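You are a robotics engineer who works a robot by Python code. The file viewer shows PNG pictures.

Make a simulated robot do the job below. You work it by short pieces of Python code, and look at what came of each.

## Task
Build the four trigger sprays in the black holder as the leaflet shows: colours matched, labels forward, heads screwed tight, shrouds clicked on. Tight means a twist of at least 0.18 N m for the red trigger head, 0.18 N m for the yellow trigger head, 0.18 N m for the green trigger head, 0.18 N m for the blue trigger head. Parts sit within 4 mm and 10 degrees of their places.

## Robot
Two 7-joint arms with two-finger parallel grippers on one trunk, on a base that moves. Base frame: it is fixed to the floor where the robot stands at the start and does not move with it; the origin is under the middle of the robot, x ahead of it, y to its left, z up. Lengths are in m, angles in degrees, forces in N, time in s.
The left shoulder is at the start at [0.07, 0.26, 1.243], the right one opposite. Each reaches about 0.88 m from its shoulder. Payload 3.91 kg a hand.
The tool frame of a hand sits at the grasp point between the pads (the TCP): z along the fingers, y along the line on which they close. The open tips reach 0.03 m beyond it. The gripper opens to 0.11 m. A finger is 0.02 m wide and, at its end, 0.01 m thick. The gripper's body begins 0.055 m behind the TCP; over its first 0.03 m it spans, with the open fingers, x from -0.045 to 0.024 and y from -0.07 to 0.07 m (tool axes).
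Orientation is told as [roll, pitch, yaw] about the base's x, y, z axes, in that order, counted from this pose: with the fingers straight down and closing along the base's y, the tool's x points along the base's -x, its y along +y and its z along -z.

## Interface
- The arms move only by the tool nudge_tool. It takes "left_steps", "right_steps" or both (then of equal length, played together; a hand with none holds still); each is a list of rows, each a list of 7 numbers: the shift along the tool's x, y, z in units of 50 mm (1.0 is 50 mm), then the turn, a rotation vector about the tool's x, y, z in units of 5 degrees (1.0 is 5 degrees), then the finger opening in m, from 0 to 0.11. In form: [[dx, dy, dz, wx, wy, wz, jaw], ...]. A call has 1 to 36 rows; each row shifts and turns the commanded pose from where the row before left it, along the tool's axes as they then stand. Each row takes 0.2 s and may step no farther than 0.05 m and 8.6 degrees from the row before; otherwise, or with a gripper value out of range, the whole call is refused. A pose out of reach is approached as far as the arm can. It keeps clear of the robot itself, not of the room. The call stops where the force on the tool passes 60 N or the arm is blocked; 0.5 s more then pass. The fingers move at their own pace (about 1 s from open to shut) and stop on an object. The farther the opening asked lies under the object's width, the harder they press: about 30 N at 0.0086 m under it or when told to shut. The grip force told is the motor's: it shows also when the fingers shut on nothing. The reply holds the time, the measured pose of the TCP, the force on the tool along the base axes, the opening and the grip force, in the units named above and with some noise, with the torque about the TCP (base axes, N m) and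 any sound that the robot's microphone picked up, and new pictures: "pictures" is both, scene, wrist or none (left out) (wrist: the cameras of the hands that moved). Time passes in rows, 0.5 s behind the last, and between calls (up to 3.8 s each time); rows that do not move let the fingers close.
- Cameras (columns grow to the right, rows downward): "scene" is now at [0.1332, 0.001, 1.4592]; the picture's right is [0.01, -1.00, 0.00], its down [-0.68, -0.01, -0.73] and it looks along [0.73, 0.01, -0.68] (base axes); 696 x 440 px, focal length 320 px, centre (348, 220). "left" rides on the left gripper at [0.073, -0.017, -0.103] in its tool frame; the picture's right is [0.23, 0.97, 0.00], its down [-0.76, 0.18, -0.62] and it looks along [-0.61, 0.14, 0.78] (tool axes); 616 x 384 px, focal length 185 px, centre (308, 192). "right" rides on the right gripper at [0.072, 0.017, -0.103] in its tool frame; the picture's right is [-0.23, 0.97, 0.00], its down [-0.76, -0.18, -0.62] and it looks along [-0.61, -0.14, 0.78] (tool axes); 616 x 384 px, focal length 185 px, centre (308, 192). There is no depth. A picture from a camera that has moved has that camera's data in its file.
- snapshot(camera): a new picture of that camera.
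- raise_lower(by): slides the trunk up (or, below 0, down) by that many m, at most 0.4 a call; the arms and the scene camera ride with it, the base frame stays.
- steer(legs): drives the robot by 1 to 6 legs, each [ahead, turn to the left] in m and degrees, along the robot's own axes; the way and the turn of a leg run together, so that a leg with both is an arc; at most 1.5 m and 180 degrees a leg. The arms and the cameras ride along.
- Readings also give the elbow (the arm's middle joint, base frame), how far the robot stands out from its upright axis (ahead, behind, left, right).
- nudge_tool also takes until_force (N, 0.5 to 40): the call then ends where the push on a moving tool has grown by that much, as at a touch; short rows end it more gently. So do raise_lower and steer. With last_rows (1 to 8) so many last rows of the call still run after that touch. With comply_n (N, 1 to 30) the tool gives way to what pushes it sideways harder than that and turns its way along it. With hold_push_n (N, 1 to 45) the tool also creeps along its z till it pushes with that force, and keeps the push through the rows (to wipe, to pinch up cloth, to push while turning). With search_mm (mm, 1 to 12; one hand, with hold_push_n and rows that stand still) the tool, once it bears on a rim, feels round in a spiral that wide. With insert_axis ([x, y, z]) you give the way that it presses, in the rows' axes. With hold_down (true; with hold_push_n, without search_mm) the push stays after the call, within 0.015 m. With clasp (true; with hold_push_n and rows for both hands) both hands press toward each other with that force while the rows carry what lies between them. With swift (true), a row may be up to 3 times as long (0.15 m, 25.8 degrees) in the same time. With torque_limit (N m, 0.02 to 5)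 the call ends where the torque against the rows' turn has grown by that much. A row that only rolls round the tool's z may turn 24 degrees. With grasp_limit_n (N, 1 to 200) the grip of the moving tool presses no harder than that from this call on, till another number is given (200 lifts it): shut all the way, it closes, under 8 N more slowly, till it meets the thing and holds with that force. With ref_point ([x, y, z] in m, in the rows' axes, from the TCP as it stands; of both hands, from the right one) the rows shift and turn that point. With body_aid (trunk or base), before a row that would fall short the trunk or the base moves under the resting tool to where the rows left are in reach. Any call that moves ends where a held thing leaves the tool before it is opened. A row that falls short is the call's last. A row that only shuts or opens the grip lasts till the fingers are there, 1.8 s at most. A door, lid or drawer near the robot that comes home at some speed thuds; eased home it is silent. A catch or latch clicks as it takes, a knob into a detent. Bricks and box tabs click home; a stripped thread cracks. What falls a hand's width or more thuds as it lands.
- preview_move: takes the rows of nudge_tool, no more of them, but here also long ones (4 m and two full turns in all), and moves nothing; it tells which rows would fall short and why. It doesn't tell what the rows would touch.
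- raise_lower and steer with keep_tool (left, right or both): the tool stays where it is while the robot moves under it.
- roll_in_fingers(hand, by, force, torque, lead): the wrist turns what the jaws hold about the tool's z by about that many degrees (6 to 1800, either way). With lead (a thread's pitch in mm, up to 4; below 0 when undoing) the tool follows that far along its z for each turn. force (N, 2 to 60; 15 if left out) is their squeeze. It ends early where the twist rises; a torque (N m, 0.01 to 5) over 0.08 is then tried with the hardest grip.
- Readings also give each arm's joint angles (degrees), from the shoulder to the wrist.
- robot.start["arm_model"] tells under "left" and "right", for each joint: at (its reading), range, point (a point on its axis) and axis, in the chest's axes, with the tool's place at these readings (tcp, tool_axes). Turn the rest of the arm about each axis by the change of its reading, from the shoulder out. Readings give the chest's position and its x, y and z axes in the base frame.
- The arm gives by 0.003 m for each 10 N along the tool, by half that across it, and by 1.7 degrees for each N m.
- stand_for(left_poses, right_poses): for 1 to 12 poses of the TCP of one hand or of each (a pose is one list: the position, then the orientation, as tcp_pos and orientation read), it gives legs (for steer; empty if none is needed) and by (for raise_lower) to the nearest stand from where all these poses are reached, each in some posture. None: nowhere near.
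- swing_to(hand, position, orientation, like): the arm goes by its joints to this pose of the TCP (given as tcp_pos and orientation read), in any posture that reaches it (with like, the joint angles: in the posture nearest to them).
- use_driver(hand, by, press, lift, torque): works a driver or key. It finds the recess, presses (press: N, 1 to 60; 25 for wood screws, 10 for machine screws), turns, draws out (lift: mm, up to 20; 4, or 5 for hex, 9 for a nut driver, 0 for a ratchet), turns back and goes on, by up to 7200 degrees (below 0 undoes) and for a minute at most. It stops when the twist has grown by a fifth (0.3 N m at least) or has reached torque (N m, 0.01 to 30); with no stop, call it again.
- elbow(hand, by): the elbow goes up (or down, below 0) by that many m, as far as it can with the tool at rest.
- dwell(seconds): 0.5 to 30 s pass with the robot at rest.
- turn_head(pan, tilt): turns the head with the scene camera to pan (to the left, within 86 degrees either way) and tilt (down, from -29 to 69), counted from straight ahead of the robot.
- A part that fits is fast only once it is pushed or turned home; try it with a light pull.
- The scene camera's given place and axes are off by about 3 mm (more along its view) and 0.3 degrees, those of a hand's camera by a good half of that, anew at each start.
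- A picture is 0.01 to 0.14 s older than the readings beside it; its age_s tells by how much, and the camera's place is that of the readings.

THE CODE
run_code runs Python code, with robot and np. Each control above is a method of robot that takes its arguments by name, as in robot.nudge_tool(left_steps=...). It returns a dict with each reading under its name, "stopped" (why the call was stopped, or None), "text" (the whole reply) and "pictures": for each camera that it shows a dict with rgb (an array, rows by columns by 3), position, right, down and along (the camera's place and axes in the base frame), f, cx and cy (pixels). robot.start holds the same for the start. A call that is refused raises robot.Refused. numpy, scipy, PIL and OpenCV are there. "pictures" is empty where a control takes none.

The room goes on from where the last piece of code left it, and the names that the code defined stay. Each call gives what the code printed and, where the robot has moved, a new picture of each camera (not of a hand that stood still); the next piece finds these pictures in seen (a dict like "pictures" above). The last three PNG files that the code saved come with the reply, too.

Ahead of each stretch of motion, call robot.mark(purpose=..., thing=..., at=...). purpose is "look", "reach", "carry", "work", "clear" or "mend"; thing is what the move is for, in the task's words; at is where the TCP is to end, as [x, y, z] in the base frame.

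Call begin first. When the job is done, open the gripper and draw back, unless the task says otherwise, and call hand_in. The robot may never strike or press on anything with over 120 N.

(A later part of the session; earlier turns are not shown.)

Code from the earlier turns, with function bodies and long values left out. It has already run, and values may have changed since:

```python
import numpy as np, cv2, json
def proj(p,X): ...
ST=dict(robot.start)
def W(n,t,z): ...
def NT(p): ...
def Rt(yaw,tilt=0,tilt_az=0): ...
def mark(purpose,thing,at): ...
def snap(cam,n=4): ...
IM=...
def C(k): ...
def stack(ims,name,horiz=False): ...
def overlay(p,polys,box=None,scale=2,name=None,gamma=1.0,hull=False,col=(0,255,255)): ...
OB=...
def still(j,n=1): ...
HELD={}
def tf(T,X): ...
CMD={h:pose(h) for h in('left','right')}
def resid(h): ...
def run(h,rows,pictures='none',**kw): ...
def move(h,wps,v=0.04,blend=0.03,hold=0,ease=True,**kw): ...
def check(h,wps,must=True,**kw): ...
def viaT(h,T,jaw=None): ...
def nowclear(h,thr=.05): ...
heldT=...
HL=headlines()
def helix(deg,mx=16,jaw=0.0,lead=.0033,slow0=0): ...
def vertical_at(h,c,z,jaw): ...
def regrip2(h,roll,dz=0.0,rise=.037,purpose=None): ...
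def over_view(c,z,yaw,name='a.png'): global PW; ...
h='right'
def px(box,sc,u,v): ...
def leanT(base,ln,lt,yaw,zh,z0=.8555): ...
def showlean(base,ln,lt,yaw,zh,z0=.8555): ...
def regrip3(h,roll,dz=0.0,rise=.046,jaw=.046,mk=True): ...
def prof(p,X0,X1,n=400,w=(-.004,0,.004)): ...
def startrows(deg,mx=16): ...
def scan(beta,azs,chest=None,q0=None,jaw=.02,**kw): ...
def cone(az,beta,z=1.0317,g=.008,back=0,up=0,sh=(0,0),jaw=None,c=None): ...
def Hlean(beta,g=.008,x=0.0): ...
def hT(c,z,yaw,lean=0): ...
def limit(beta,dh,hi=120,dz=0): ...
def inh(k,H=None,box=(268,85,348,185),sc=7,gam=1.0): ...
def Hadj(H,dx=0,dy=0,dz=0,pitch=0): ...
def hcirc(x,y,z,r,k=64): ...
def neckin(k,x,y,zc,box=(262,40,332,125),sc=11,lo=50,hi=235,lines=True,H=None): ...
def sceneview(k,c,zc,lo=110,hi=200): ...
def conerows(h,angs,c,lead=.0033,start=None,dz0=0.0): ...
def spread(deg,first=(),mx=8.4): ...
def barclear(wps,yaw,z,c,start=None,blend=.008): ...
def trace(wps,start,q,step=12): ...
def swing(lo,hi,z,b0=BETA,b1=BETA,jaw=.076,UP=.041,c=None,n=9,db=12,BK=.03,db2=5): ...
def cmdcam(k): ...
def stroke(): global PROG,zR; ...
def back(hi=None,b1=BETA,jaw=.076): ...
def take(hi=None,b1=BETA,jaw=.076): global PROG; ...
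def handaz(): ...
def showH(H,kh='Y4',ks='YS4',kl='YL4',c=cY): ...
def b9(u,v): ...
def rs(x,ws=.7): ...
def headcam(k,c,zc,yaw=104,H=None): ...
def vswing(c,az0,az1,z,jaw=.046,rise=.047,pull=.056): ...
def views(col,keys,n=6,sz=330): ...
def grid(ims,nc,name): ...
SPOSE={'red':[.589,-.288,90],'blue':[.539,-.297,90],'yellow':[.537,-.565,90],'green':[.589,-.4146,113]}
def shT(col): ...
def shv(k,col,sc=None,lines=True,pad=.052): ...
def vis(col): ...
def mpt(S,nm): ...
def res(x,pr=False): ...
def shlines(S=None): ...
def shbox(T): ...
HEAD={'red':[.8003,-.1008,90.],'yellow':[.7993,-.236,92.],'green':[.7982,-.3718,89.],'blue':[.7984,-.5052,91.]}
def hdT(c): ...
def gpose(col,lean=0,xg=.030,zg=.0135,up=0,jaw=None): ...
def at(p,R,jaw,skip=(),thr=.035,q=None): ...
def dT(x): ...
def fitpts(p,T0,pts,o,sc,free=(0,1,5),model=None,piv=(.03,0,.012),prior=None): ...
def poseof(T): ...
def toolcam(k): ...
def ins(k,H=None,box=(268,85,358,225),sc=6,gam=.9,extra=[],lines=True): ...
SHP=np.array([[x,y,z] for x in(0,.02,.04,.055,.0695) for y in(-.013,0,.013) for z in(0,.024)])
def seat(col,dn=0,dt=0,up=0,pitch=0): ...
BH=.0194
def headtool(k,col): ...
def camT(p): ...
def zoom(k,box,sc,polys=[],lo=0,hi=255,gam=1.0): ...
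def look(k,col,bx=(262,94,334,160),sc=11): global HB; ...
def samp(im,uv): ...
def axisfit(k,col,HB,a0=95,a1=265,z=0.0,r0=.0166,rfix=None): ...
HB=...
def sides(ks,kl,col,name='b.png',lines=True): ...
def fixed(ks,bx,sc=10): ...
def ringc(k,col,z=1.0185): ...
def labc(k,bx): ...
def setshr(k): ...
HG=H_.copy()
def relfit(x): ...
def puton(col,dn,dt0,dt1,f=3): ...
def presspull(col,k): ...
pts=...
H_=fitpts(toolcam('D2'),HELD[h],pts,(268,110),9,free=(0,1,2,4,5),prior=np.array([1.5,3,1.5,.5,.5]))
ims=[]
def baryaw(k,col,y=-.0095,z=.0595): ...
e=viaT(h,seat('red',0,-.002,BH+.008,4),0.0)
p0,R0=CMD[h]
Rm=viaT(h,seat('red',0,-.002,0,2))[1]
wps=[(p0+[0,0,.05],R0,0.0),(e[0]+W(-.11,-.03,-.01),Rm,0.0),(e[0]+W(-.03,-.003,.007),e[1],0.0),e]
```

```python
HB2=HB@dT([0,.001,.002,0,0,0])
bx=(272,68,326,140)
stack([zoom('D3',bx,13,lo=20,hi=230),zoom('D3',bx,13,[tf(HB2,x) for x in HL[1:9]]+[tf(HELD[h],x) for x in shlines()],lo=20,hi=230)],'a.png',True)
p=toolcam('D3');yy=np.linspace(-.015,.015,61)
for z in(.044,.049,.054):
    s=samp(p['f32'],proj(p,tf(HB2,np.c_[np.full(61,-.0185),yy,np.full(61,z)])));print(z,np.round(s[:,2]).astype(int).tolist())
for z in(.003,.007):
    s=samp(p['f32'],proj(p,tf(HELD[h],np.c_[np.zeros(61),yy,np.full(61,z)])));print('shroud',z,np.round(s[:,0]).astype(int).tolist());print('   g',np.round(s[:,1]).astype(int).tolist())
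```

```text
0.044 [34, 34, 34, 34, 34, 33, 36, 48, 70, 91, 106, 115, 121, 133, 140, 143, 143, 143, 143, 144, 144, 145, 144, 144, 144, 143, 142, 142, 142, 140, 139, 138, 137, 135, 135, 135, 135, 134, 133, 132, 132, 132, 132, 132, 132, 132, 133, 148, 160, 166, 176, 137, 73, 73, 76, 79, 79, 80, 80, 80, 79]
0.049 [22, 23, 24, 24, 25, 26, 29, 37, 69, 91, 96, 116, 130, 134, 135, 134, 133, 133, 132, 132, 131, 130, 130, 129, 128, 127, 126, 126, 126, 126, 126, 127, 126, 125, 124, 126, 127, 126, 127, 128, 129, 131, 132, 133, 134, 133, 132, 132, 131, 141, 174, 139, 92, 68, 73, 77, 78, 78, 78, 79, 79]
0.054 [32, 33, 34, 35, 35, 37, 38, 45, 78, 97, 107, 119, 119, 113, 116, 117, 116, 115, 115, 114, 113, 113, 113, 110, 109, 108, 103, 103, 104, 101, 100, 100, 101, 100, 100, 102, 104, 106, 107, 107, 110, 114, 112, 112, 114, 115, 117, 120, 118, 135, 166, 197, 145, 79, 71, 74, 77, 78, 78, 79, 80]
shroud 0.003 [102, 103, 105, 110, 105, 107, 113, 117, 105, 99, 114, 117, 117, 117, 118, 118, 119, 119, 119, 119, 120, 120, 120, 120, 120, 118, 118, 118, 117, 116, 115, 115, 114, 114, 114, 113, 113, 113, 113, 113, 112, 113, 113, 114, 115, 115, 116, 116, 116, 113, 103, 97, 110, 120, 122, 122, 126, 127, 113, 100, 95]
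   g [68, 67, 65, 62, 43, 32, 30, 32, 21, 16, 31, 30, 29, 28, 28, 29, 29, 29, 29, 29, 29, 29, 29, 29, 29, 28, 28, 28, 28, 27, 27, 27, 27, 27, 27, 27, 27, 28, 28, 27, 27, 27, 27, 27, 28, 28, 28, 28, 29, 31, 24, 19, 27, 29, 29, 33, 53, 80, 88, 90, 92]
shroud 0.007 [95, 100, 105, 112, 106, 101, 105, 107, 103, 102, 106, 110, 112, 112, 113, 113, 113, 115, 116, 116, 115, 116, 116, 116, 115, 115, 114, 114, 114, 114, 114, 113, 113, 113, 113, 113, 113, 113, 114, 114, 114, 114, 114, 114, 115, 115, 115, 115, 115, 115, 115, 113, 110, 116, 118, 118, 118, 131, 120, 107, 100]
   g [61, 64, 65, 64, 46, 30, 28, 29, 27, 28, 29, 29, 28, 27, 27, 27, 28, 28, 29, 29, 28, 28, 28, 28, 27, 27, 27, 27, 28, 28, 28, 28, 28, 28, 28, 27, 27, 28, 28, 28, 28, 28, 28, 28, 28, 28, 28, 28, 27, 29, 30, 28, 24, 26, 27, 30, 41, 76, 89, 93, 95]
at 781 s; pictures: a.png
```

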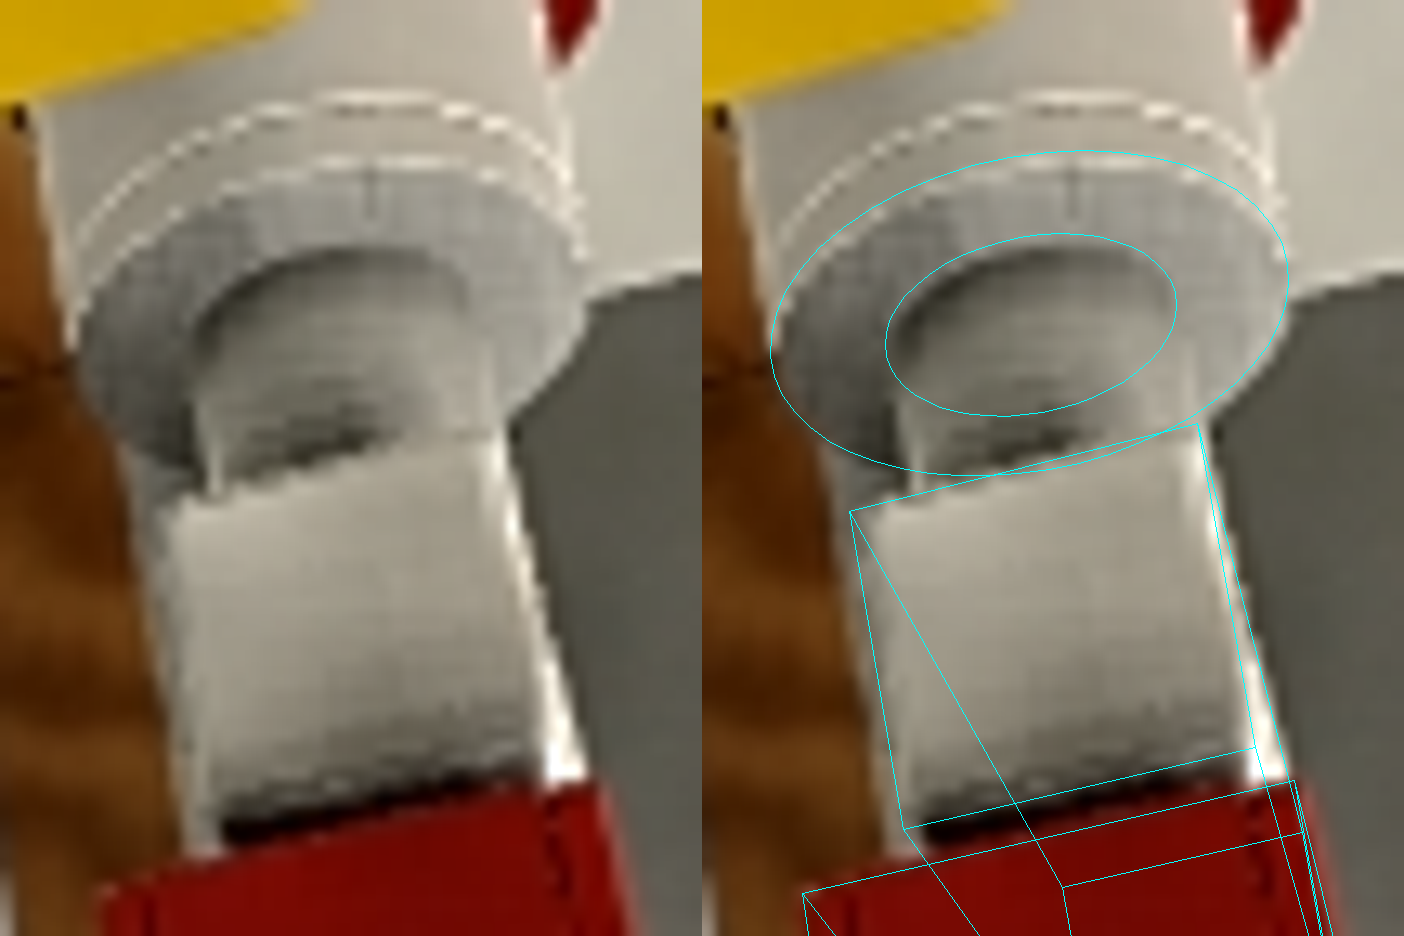

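```python
r=puton('red',-.001,-.002,.0005)
look('D4','red',bx=(266,76,338,190),sc=8);nowclear(h)
IM['DS4']=(snap('scene',4),'scene');IM['DL4']=(snap('left',4),'left')
stack([sides('DS4','DL4','red',None,False)],'b.png')
```

```text
t 784.3 stopped: stopped in row 12 (right hand): the force on the tool changed by as much as was asked; the commanded pose now lies on the row's line, as far along as the tool got
  right [ 0.8008 -0.1149  1.0988] F [ 0.  -0.2  0.7] T [-0.08  0.06 -0.01] gap 0.0262 gf 30.3 q [81.3, 14.5, -100.1, 80.9, -33.9, 6.5, 73.7]
   right joints allow a turn about the tool's z of : [130.0, -270.0]
   heard : snap
   stopped in row 12 (right hand) : the force on the tool changed by as much as was asked; the commanded pose now lies on the row's line, as far along as the tool got
  (on the line) actual-cmd right [ 1.4 -1.5  0.1] [ 0.03 -0.16  0.07]
shroud vs seat (model) mm [-1.  -0.5  3.9] rot [-0.2 -0.   0.1]
{'shelf': (32, 'j7'), 'rng_red': (49, 'f1'), 'top_green': (41, 'cam'), 'top_red': (2, 'f1'), 'top_yellow': (24, 'cam'), 'leaflet': (49, 'motor'), 'bot_red': (31, 'f1')}
at 784 s; pictures: scene, right, a.png, b.png
```

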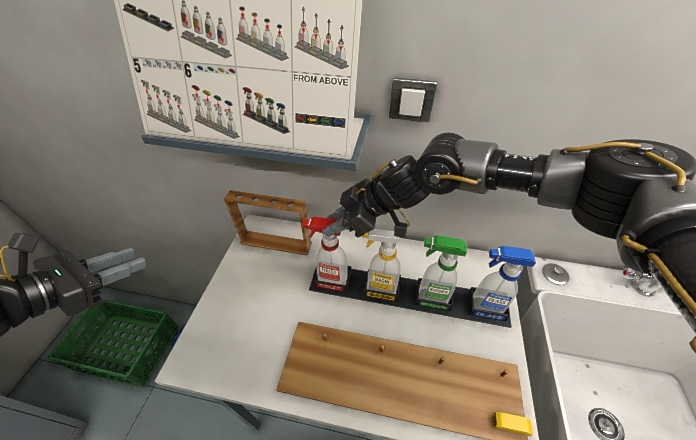

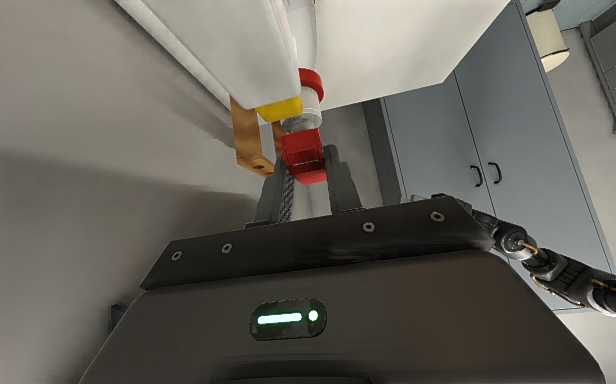

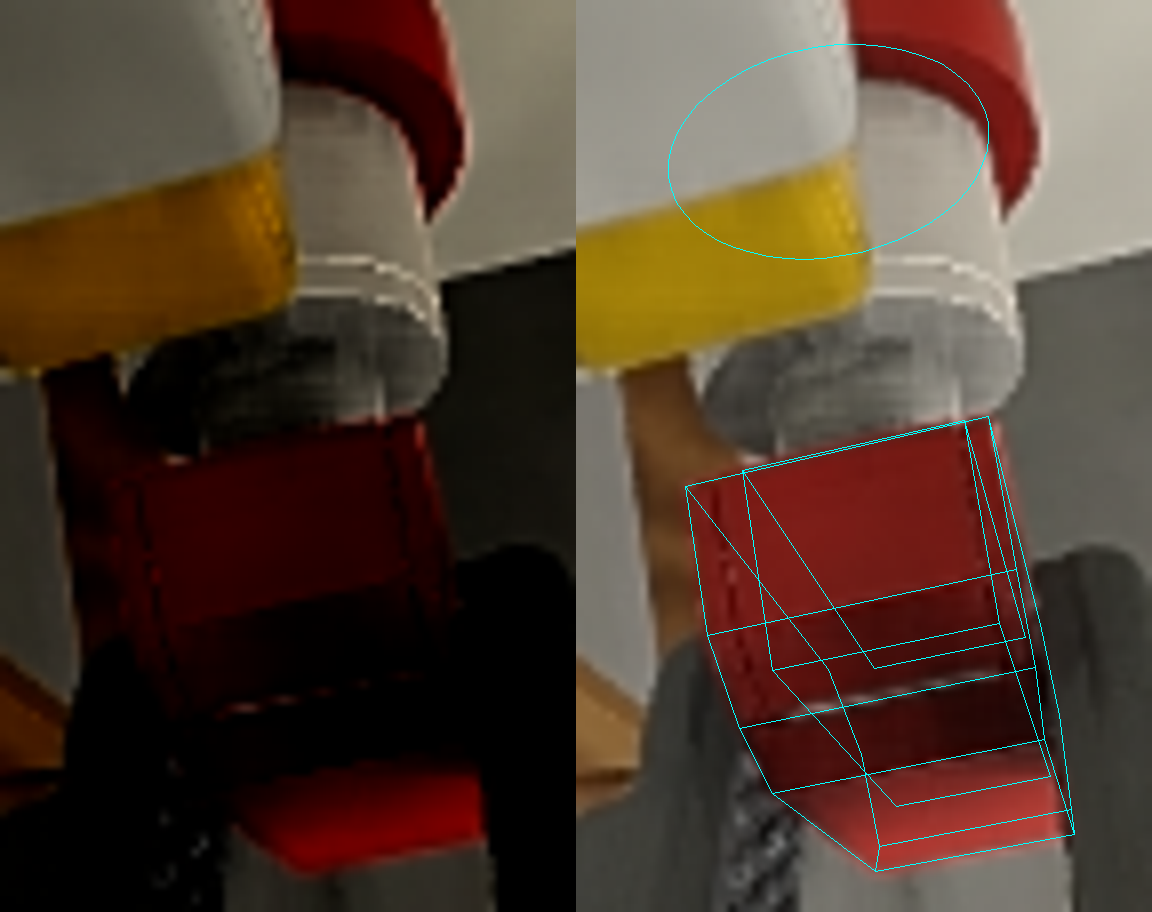

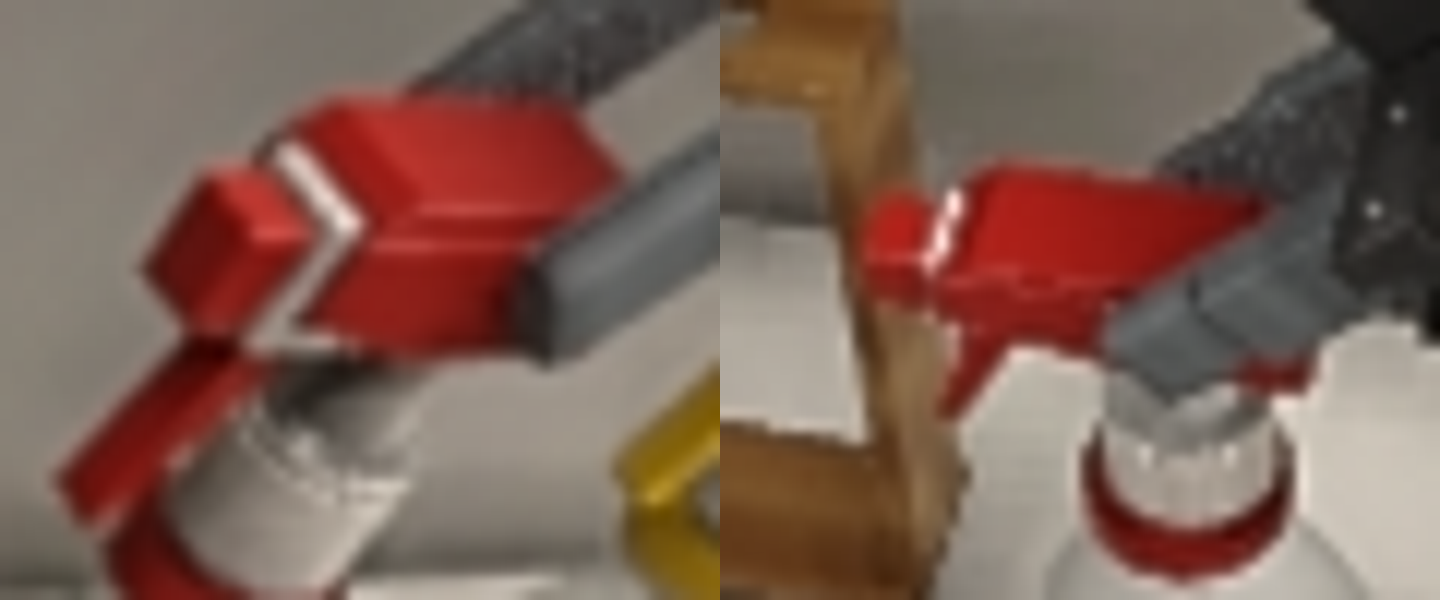

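```python
print(NT(CMD[h][0]), resid(h), ST['right_finger_gap'])
pb=presspull('red','DP')
bx=(262,56,344,190)
stack([zoom('DPw0',bx,6),zoom('DPw1',bx,6)],'a.png',True)
fixed(['DPa','DPb'],(295,205,365,300),9).save('b.png')
```

```text
[ 0.7991 -0.1161  1.1002] (array([ 1.4, -1.5,  0.1]), array([ 0.03, -0.16,  0.07])) 0.0262
t 785.1 stopped: None
  right [ 0.8004 -0.1148  1.0987] F [ 0.4 -0.4  8.7] T [-0.15  0.16  0.  ] gap 0.0262 gf 29.7 q [81.2, 14.4, -100.1, 80.6, -33.9, 6.5, 73.5]
   right_mean force : [0.12, -0.44, 8.61]
   right joints allow a turn about the tool's z of : [130.0, -270.0]
  actual-cmd right [ 1.1 -1.4  4.9] [ 0.08 -0.26  0.07]
t 786.1 stopped: None
  right [ 0.7993 -0.1176  1.1027] F [ 0.3  0.4 -0.6] T [-0.03 -0.    0.01] gap 0.0262 gf 30.1 q [81.5, 14.8, -99.7, 81.6, -34.3, 6.1, 74.0]
   right_mean force : [-0.52, -0.66, -0.87]
   right joints allow a turn about the tool's z of : [130.0, -270.0]
  actual-cmd right [ 0.7 -2.  -1. ] [ 0.15 -0.22  0.07]
at 786 s; pictures: scene, right, a.png, b.png
```

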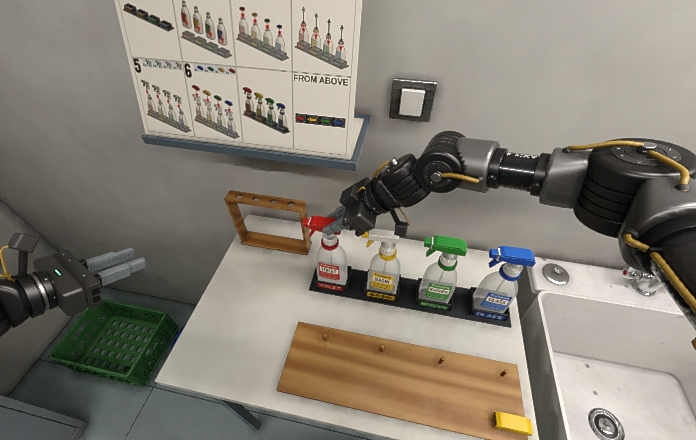

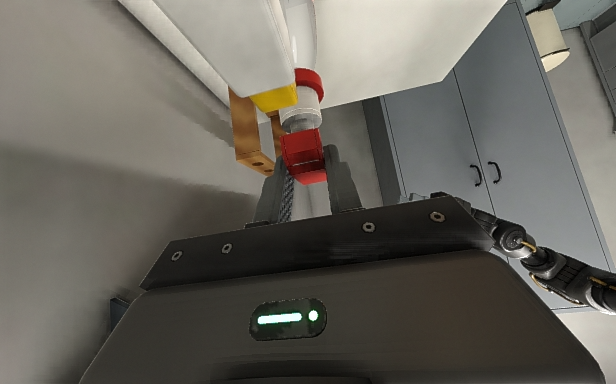

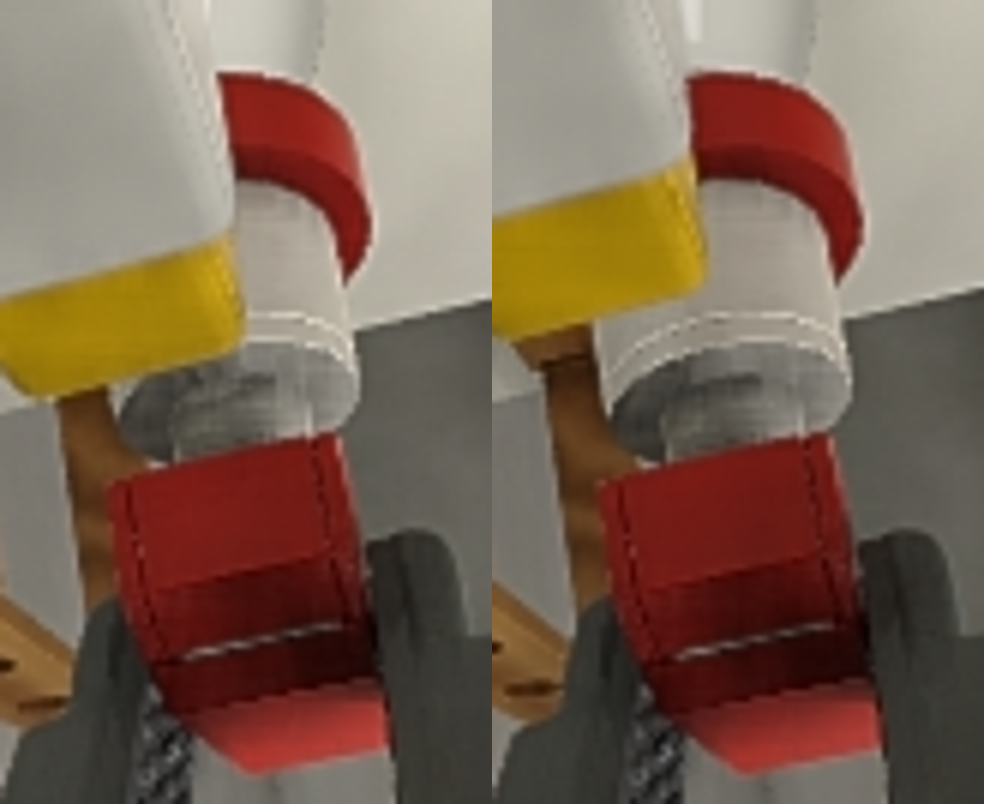

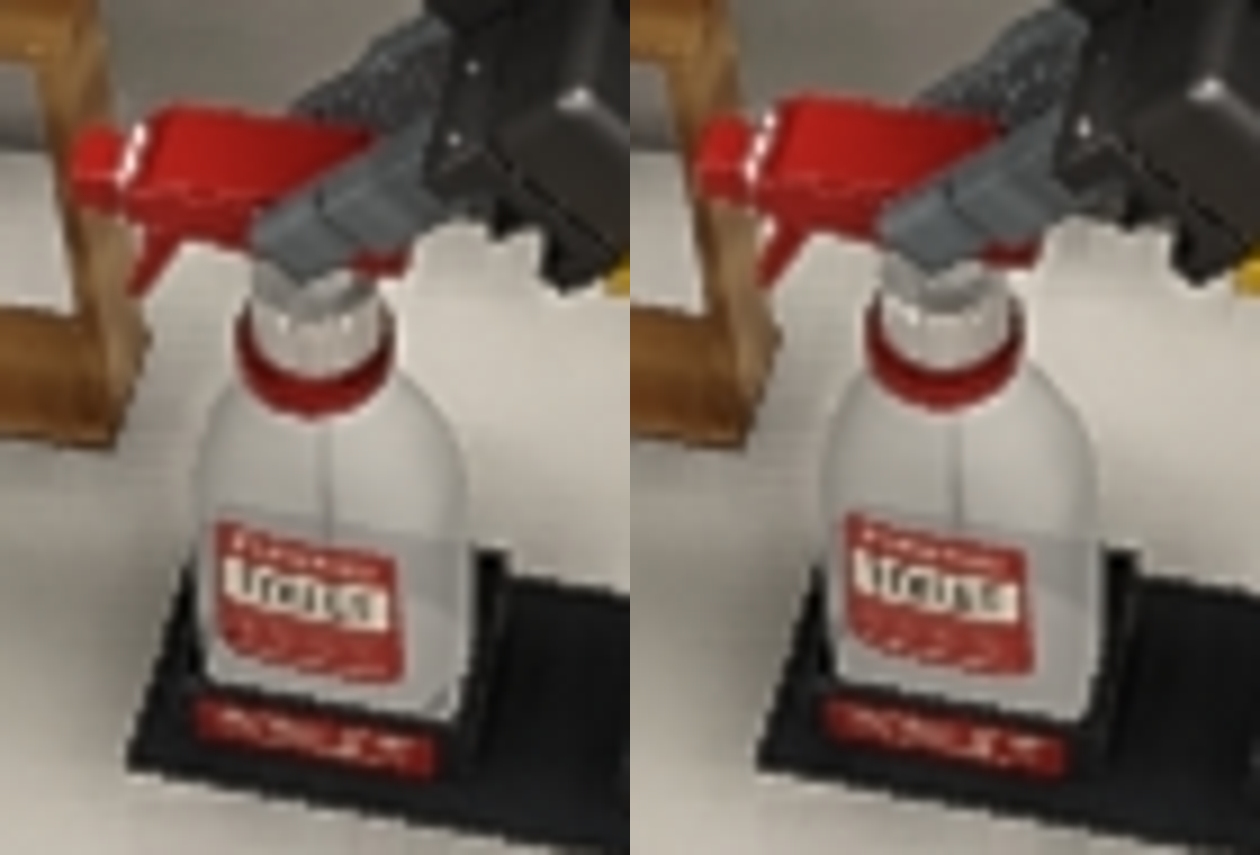

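```python
p0,R0=CMD[h];e=(p0+W(0,0,-.0045),R0,0.0)
mark('work','red shroud',e[0])
r=move(h,[e],v=.0025,until_force=2.5)
assert abs(r['right_contact_force'][2])<6
setshr('red')
p0,R0=CMD[h];g=gpose('yellow',up=.032,jaw=.040)
wps=[(p0+W(0,-.03,.036),R0,.040),(p0+W(-.10,-.08,.035),Rt(90,36,90),.040),(g[0]+W(.01,.02,.06),g[1],.040),g]
mark('clear','red shroud',wps[0][0])
r=run(h,still(.040,1));assert r['right_finger_gap']>.036;HELD.pop(h)
check(h,wps,blend=.02,thr=.04)
```

```text
t 786.8 stopped: None
  right [ 0.8011 -0.1173  1.0974] F [-0.2 -0.3 -0.6] T [-0.1   0.05 -0.02] gap 0.0262 gf 29.7 q [81.1, 14.6, -99.9, 80.9, -34.1, 6.3, 73.5]
   right joints allow a turn about the tool's z of : [130.0, -270.0]
  actual-cmd right [ 1.3 -2.  -0.4] [ 0.05 -0.13  0.14]
t 787.6 stopped: None
  right [ 0.8012 -0.1171  1.0972] F [ 0.8 -0.1  0.3] T [-0.03 -0.01  0.01] gap 0.0401 gf 0.0 q [81.1, 14.5, -99.9, 80.8, -34.1, 6.3, 73.5]
   right_mean force : [-0.01, -0.32, -0.16]
   right joints allow a turn about the tool's z of : [130.0, -270.0]
  actual-cmd right [ 1.5 -1.7 -0.5] [ 0.03 -0.13  0.15]
 near: {'shelf': (19, 'body', 0.08), 'board': (37, 'f1', 1.0), 'shr_yellow': (14, 'f1', 1.0), 'top_red': (6, 'f2', 0.0), 'top_yellow': (24, 'cam', 0.0), 'leaflet': (36, 'body', 0.08), 'bot_red': (31, 'f1', 0.0)} ikerr 0.0 q [  69.   51. -125.  128.  -53.  -40.   75.]
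   every row is in reach
at 788 s; pictures: scene, right
```

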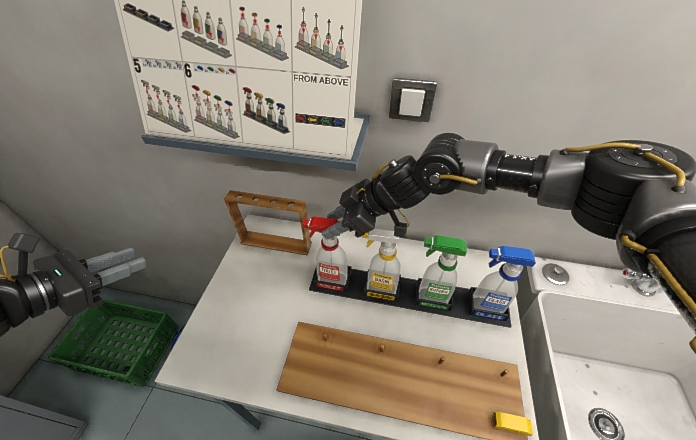

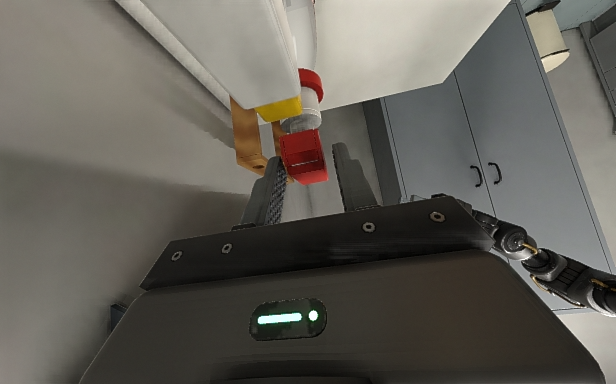

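```python
mark('reach','yellow shroud',g[0])
r=move(h,wps,v=.038,blend=.02,hold=1)
IM['E1']=(snap(h,5),h);IM['ES1']=(snap('scene',6),'scene')
stack([shv('E1','yellow',sc=7,lines=False),shv('E1','yellow',sc=7)],'a.png',True)
```

```text
t 791.9 stopped: None
  right [ 0.539  -0.5365  0.9217] F [ 0.5 -0.4 -0.7] T [ 0.01 -0.01  0.01] gap 0.0401 gf 0.0 q [68.2, 52.1, -123.9, 127.7, -52.3, -40.1, 73.8]
   right joints allow a turn about the tool's z of : [100.0, -240.0]
  actual-cmd right [ 1.7 -1.5 -3.2] [ 0.11  0.02 -0.18]
E1 yellow (276, 97, 341, 200) 7
E1 yellow (276, 97, 341, 200) 7
at 792 s; pictures: scene, right, a.png
```

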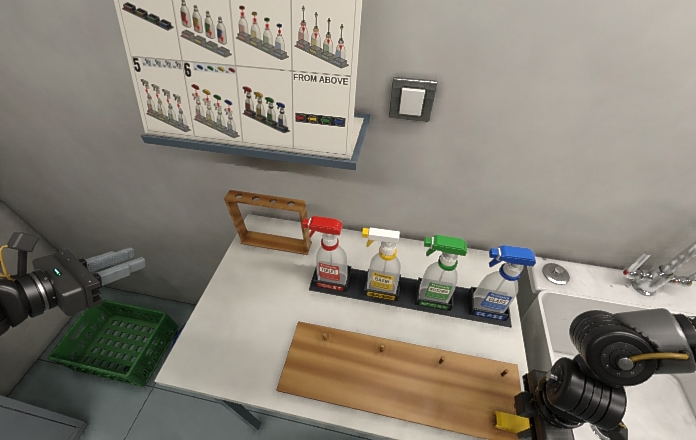

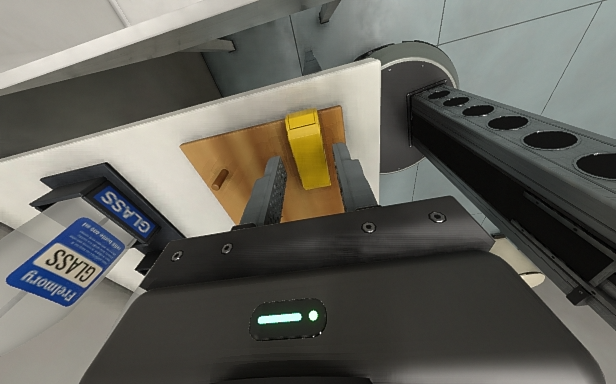

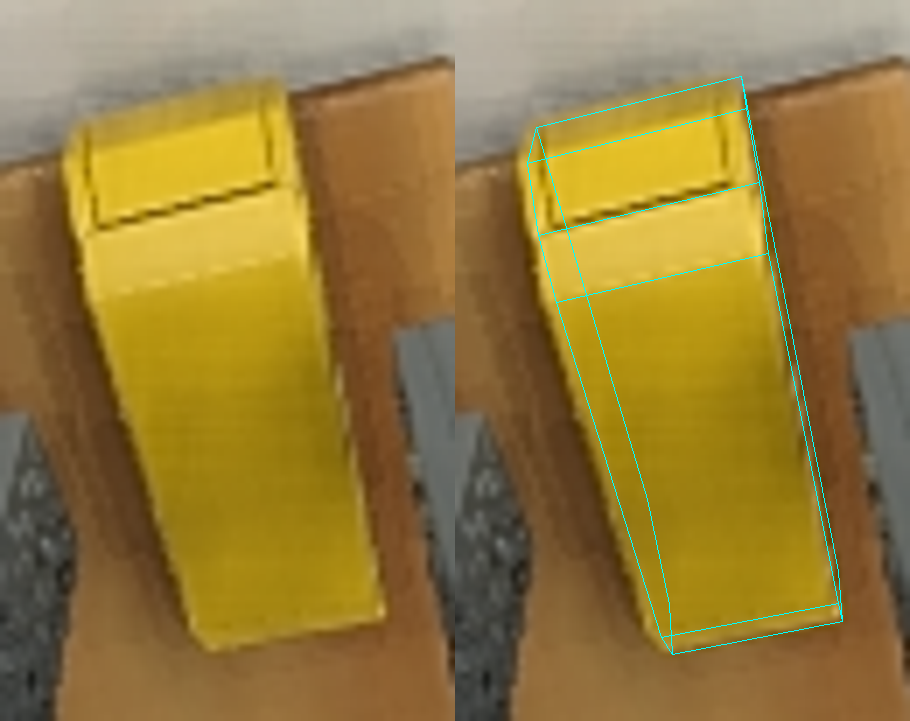

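```python
pts={'A-':(72,126),'A+':(282,76),'Bi-':(86,160),'Bi+':(266,114),'Ci-':(97,228),'Ci+':(276,184),'D-':(100,300),'D+':(305,254),'F-':(208,651),'F+':(383,616)}
T_=fitpts(C('E1'),shT('yellow'),pts,(276,97),7,free=(0,1,2,5))
T=fitpts(C('E1'),shT('yellow'),pts,(276,97),7);SPOSE['yellow']=poseof(T);print(SPOSE['yellow'])
g=gpose('yellow',jaw=.040);g=(g[0]+W(-.0013,.001,.0012),g[1],g[2])
mark('reach','yellow shroud',g[0])
r=move(h,[g],v=.014,hold=1)
assert not r['stopped'] and abs(r['right_contact_force'][2])<2.5
r=run(h,still(0.0,1))
IM['E2']=(snap(h,5),h)
HELD[h]=HG.copy()
stack([ins('E2',lines=False),ins('E2')],'a.png',True)
```

```text
fit {'x': np.float64(0.03), 'y': np.float64(-0.84), 'z': np.float64(-1.06), 'Y': np.float64(-0.16)} rms px 0.34 sd [0.23 0.12 0.6  0.21]
fit {'x': np.float64(-0.35), 'y': np.float64(-0.73), 'Y': np.float64(-0.17)} rms px 0.37 sd [0.09 0.11 0.21]
[np.float64(0.5383745898321959), np.float64(-0.5654057033139558), np.float64(89.85781201733)]
t 792.9 stopped: None
  right [ 0.5395 -0.5359  0.892 ] F [-0.3  0.2  0.7] T [-0.01  0.03  0.01] gap 0.0401 gf 0.0 q [63.6, 51.0, -123.1, 122.1, -47.3, -40.5, 68.1]
   right joints allow a turn about the tool's z of : [100.0, -240.0]
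  actual-cmd right [ 1.  -1.3 -2.2] [0.28 0.15 0.12]
t 793.7 stopped: None
  right [ 0.5396 -0.5359  0.892 ] F [0.5 0.7 0.1] T [ 0.03 -0.02  0.  ] gap 0.0258 gf 29.9 q [63.6, 51.0, -123.1, 122.1, -47.3, -40.5, 68.0]
   right_mean force : [-0.19, 0.06, -0.02]
   right joints allow a turn about the tool's z of : [100.0, -240.0]
  actual-cmd right [ 1.1 -1.3 -2.2] [0.28 0.14 0.12]
at 794 s; pictures: scene, right, a.png
```

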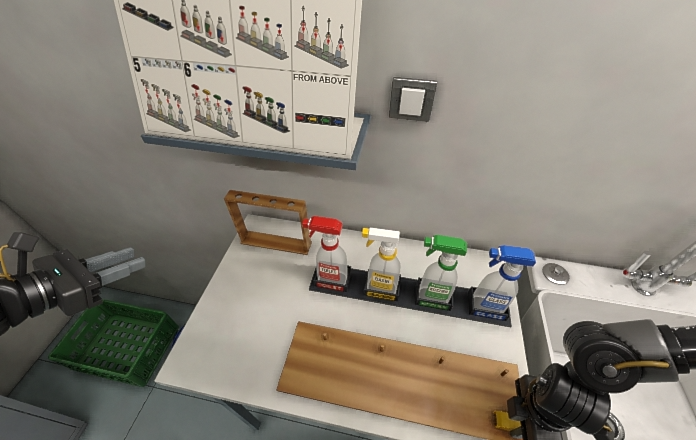

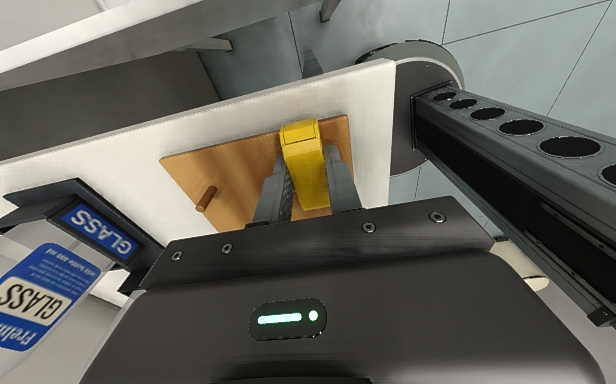

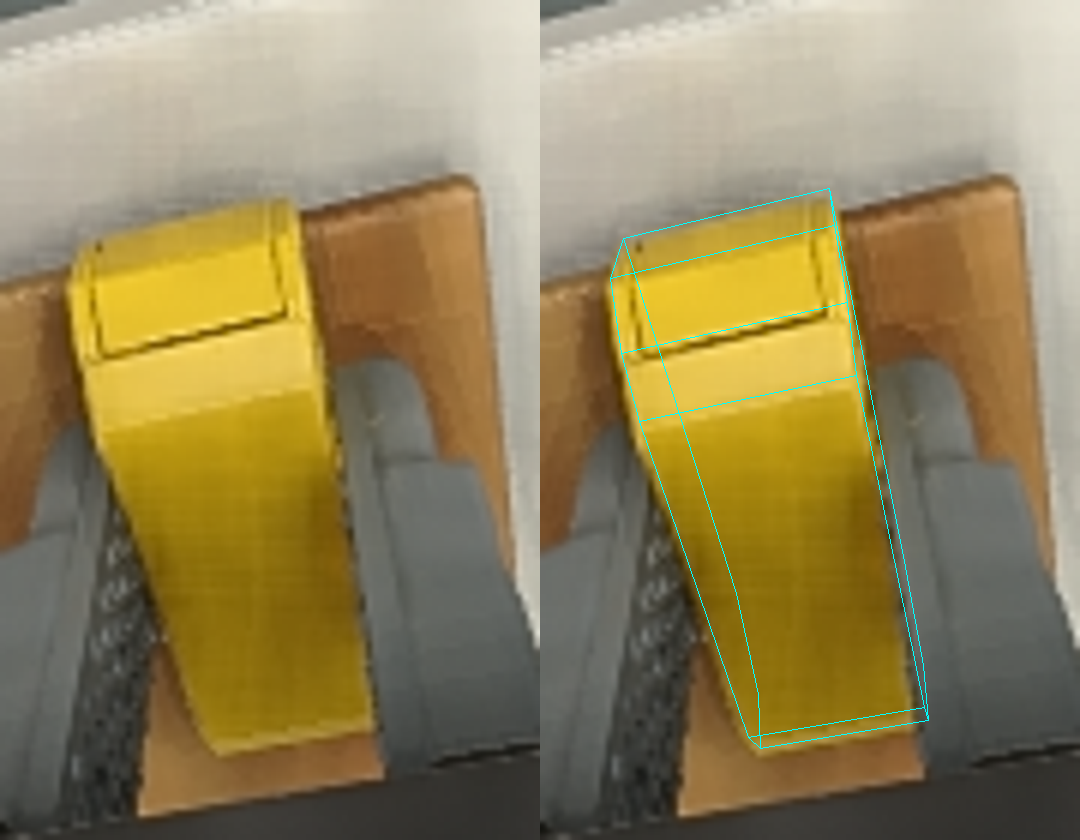

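```python
pts={'A-':(80,248),'A+':(292,197),'Bi-':(92,287),'Bi+':(276,237),'Ci-':(103,359),'Ci+':(286,314),'D-':(106,432),'D+':(316,386),'F-':(220,756)}
H_=fitpts(toolcam('E2'),HG,pts,(268,85),6,free=(0,1,2,4,5),prior=np.array([3,.3,.7,.5,.3]));print(H_.round(4));HELD[h]=H_
print([baryaw('ES1','yellow'),baryaw('ES1','yellow',.0095)])
e=viaT(h,seat('yellow',0,-.002,BH+.008,4),0.0);p0,R0=CMD[h]
wps=[(p0+[0,0,.05],R0,0.0),(e[0]+W(-.10,-.07,.0),e[1],0.0),(e[0]+W(-.02,-.005,.02),e[1],0.0),e]
check(h,wps,held=tf(HELD[h],SHP),skip=('shr_yellow','board','table'),blend=.02,thr=.045)
mark('carry','yellow shroud',viaT(h,seat('yellow',up=.002))[0])
r=move(h,wps,v=.033,blend=.02,hold=2);OB.pop('shr_yellow')
look('E3','yellow');nowclear(h)
x=axisfit('E3','yellow',HB,rfix=16.9);relfit(x)
```

```text
fit {'x': np.float64(0.81), 'y': np.float64(-0.01), 'z': np.float64(0.64), 'P': np.float64(0.13), 'Y': np.float64(0.09)} rms px 0.4 sd [0.2  0.11 0.41 0.31 0.18]
[[-1.      0.      0.0015  0.0301]
 [ 0.      1.     -0.0014  0.0004]
 [-0.0015 -0.0014 -1.      0.0331]
 [ 0.      0.      0.      1.    ]]
[(np.float64(90.89), np.float64(0.38)), (np.float64(91.27), np.float64(1.47))]
 near: {'shelf': (43, 'body', 0.96), 'top_green': (30, 'held', 0.86), 'top_yellow': (10, 'held', 1.0)} ikerr 0.0 q [  99.    7. -111.   81.  -68.   12.   82.]
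   every row is in reach
t 797.7 stopped: None
  right [ 0.8006 -0.2371  1.1255] F [ 0.6 -0.1  0.9] T [ 0.01 -0.01 -0.05] gap 0.0258 gf 29.9 q [97.5, 7.3, -109.7, 80.7, -68.7, 10.7, 81.2]
   right_mean force : [0.4, 0.16, 0.09]
   right joints allow a turn about the tool's z of : [90.0, -270.0]
  actual-cmd right [ 0.3 -2.4  0.3] [-0.13 -0.1   0.14]
shroud vs seat (model) mm [-4.5 -0.4 27.2] rot [-0.1 -3.9  0.1]
{'shelf': (46, 'body'), 'top_yellow': (13, 'f1')}
E3 n 36 collar centre vs model mm [ 2.19 -0.21 16.9 ] rms 0.13
  rel by collar [-6.67 -0.16 27.24]
at 798 s; pictures: scene, right, a.png
```

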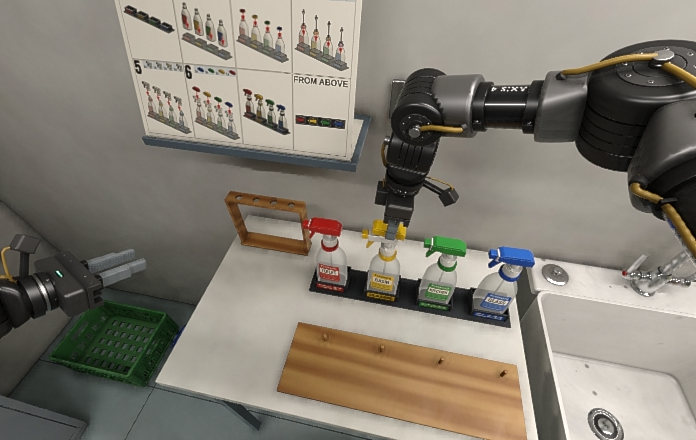

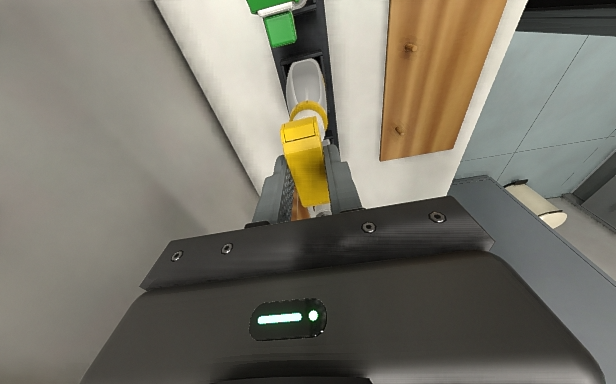

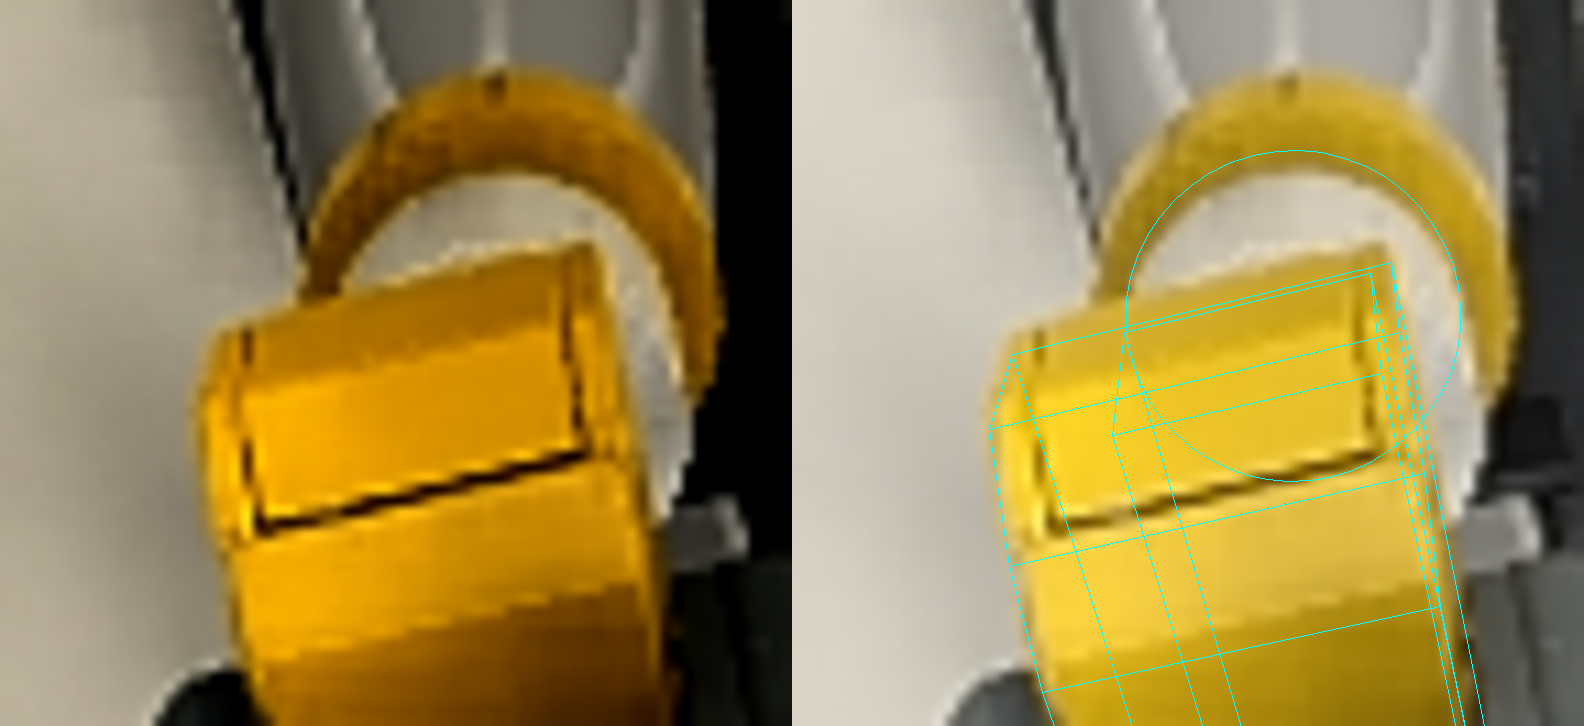

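```python
stack([ins('E3',lines=False,box=(268,105,348,225),sc=8),ins('E3',box=(268,105,348,225),sc=8)],'a.png',True)
IM['ES3']=(snap('scene',8),'scene');IM['EL3']=(snap('left',8),'left')
def sides2(ks,kl,col,lines=True,sc=12):
    T=hdT(col);TS=heldT(h);ims=[]
    for k in(kl,ks):
        p=C(k);uv=proj(p,tf(T,np.array([[.012,0,.064]]))[0]);b=[int(x) for x in(uv[0]-32,uv[1]-22,uv[0]+32,uv[1]+20)];print(k,b)
        ims.append(overlay(p,([tf(T,x) for x in HL[3:]]+[tf(TS,x) for x in shlines()]) if lines else [],b,sc,None,1.0))
    return stack(ims,None,True)
stack([sides2('ES3','EL3','yellow',False),sides2('ES3','EL3','yellow')],'b.png')
```

```text
EL3 [448, 42, 512, 84]
ES3 [352, 210, 416, 252]
EL3 [448, 42, 512, 84]
ES3 [352, 210, 416, 252]
at 798 s; pictures: a.png, b.png
```

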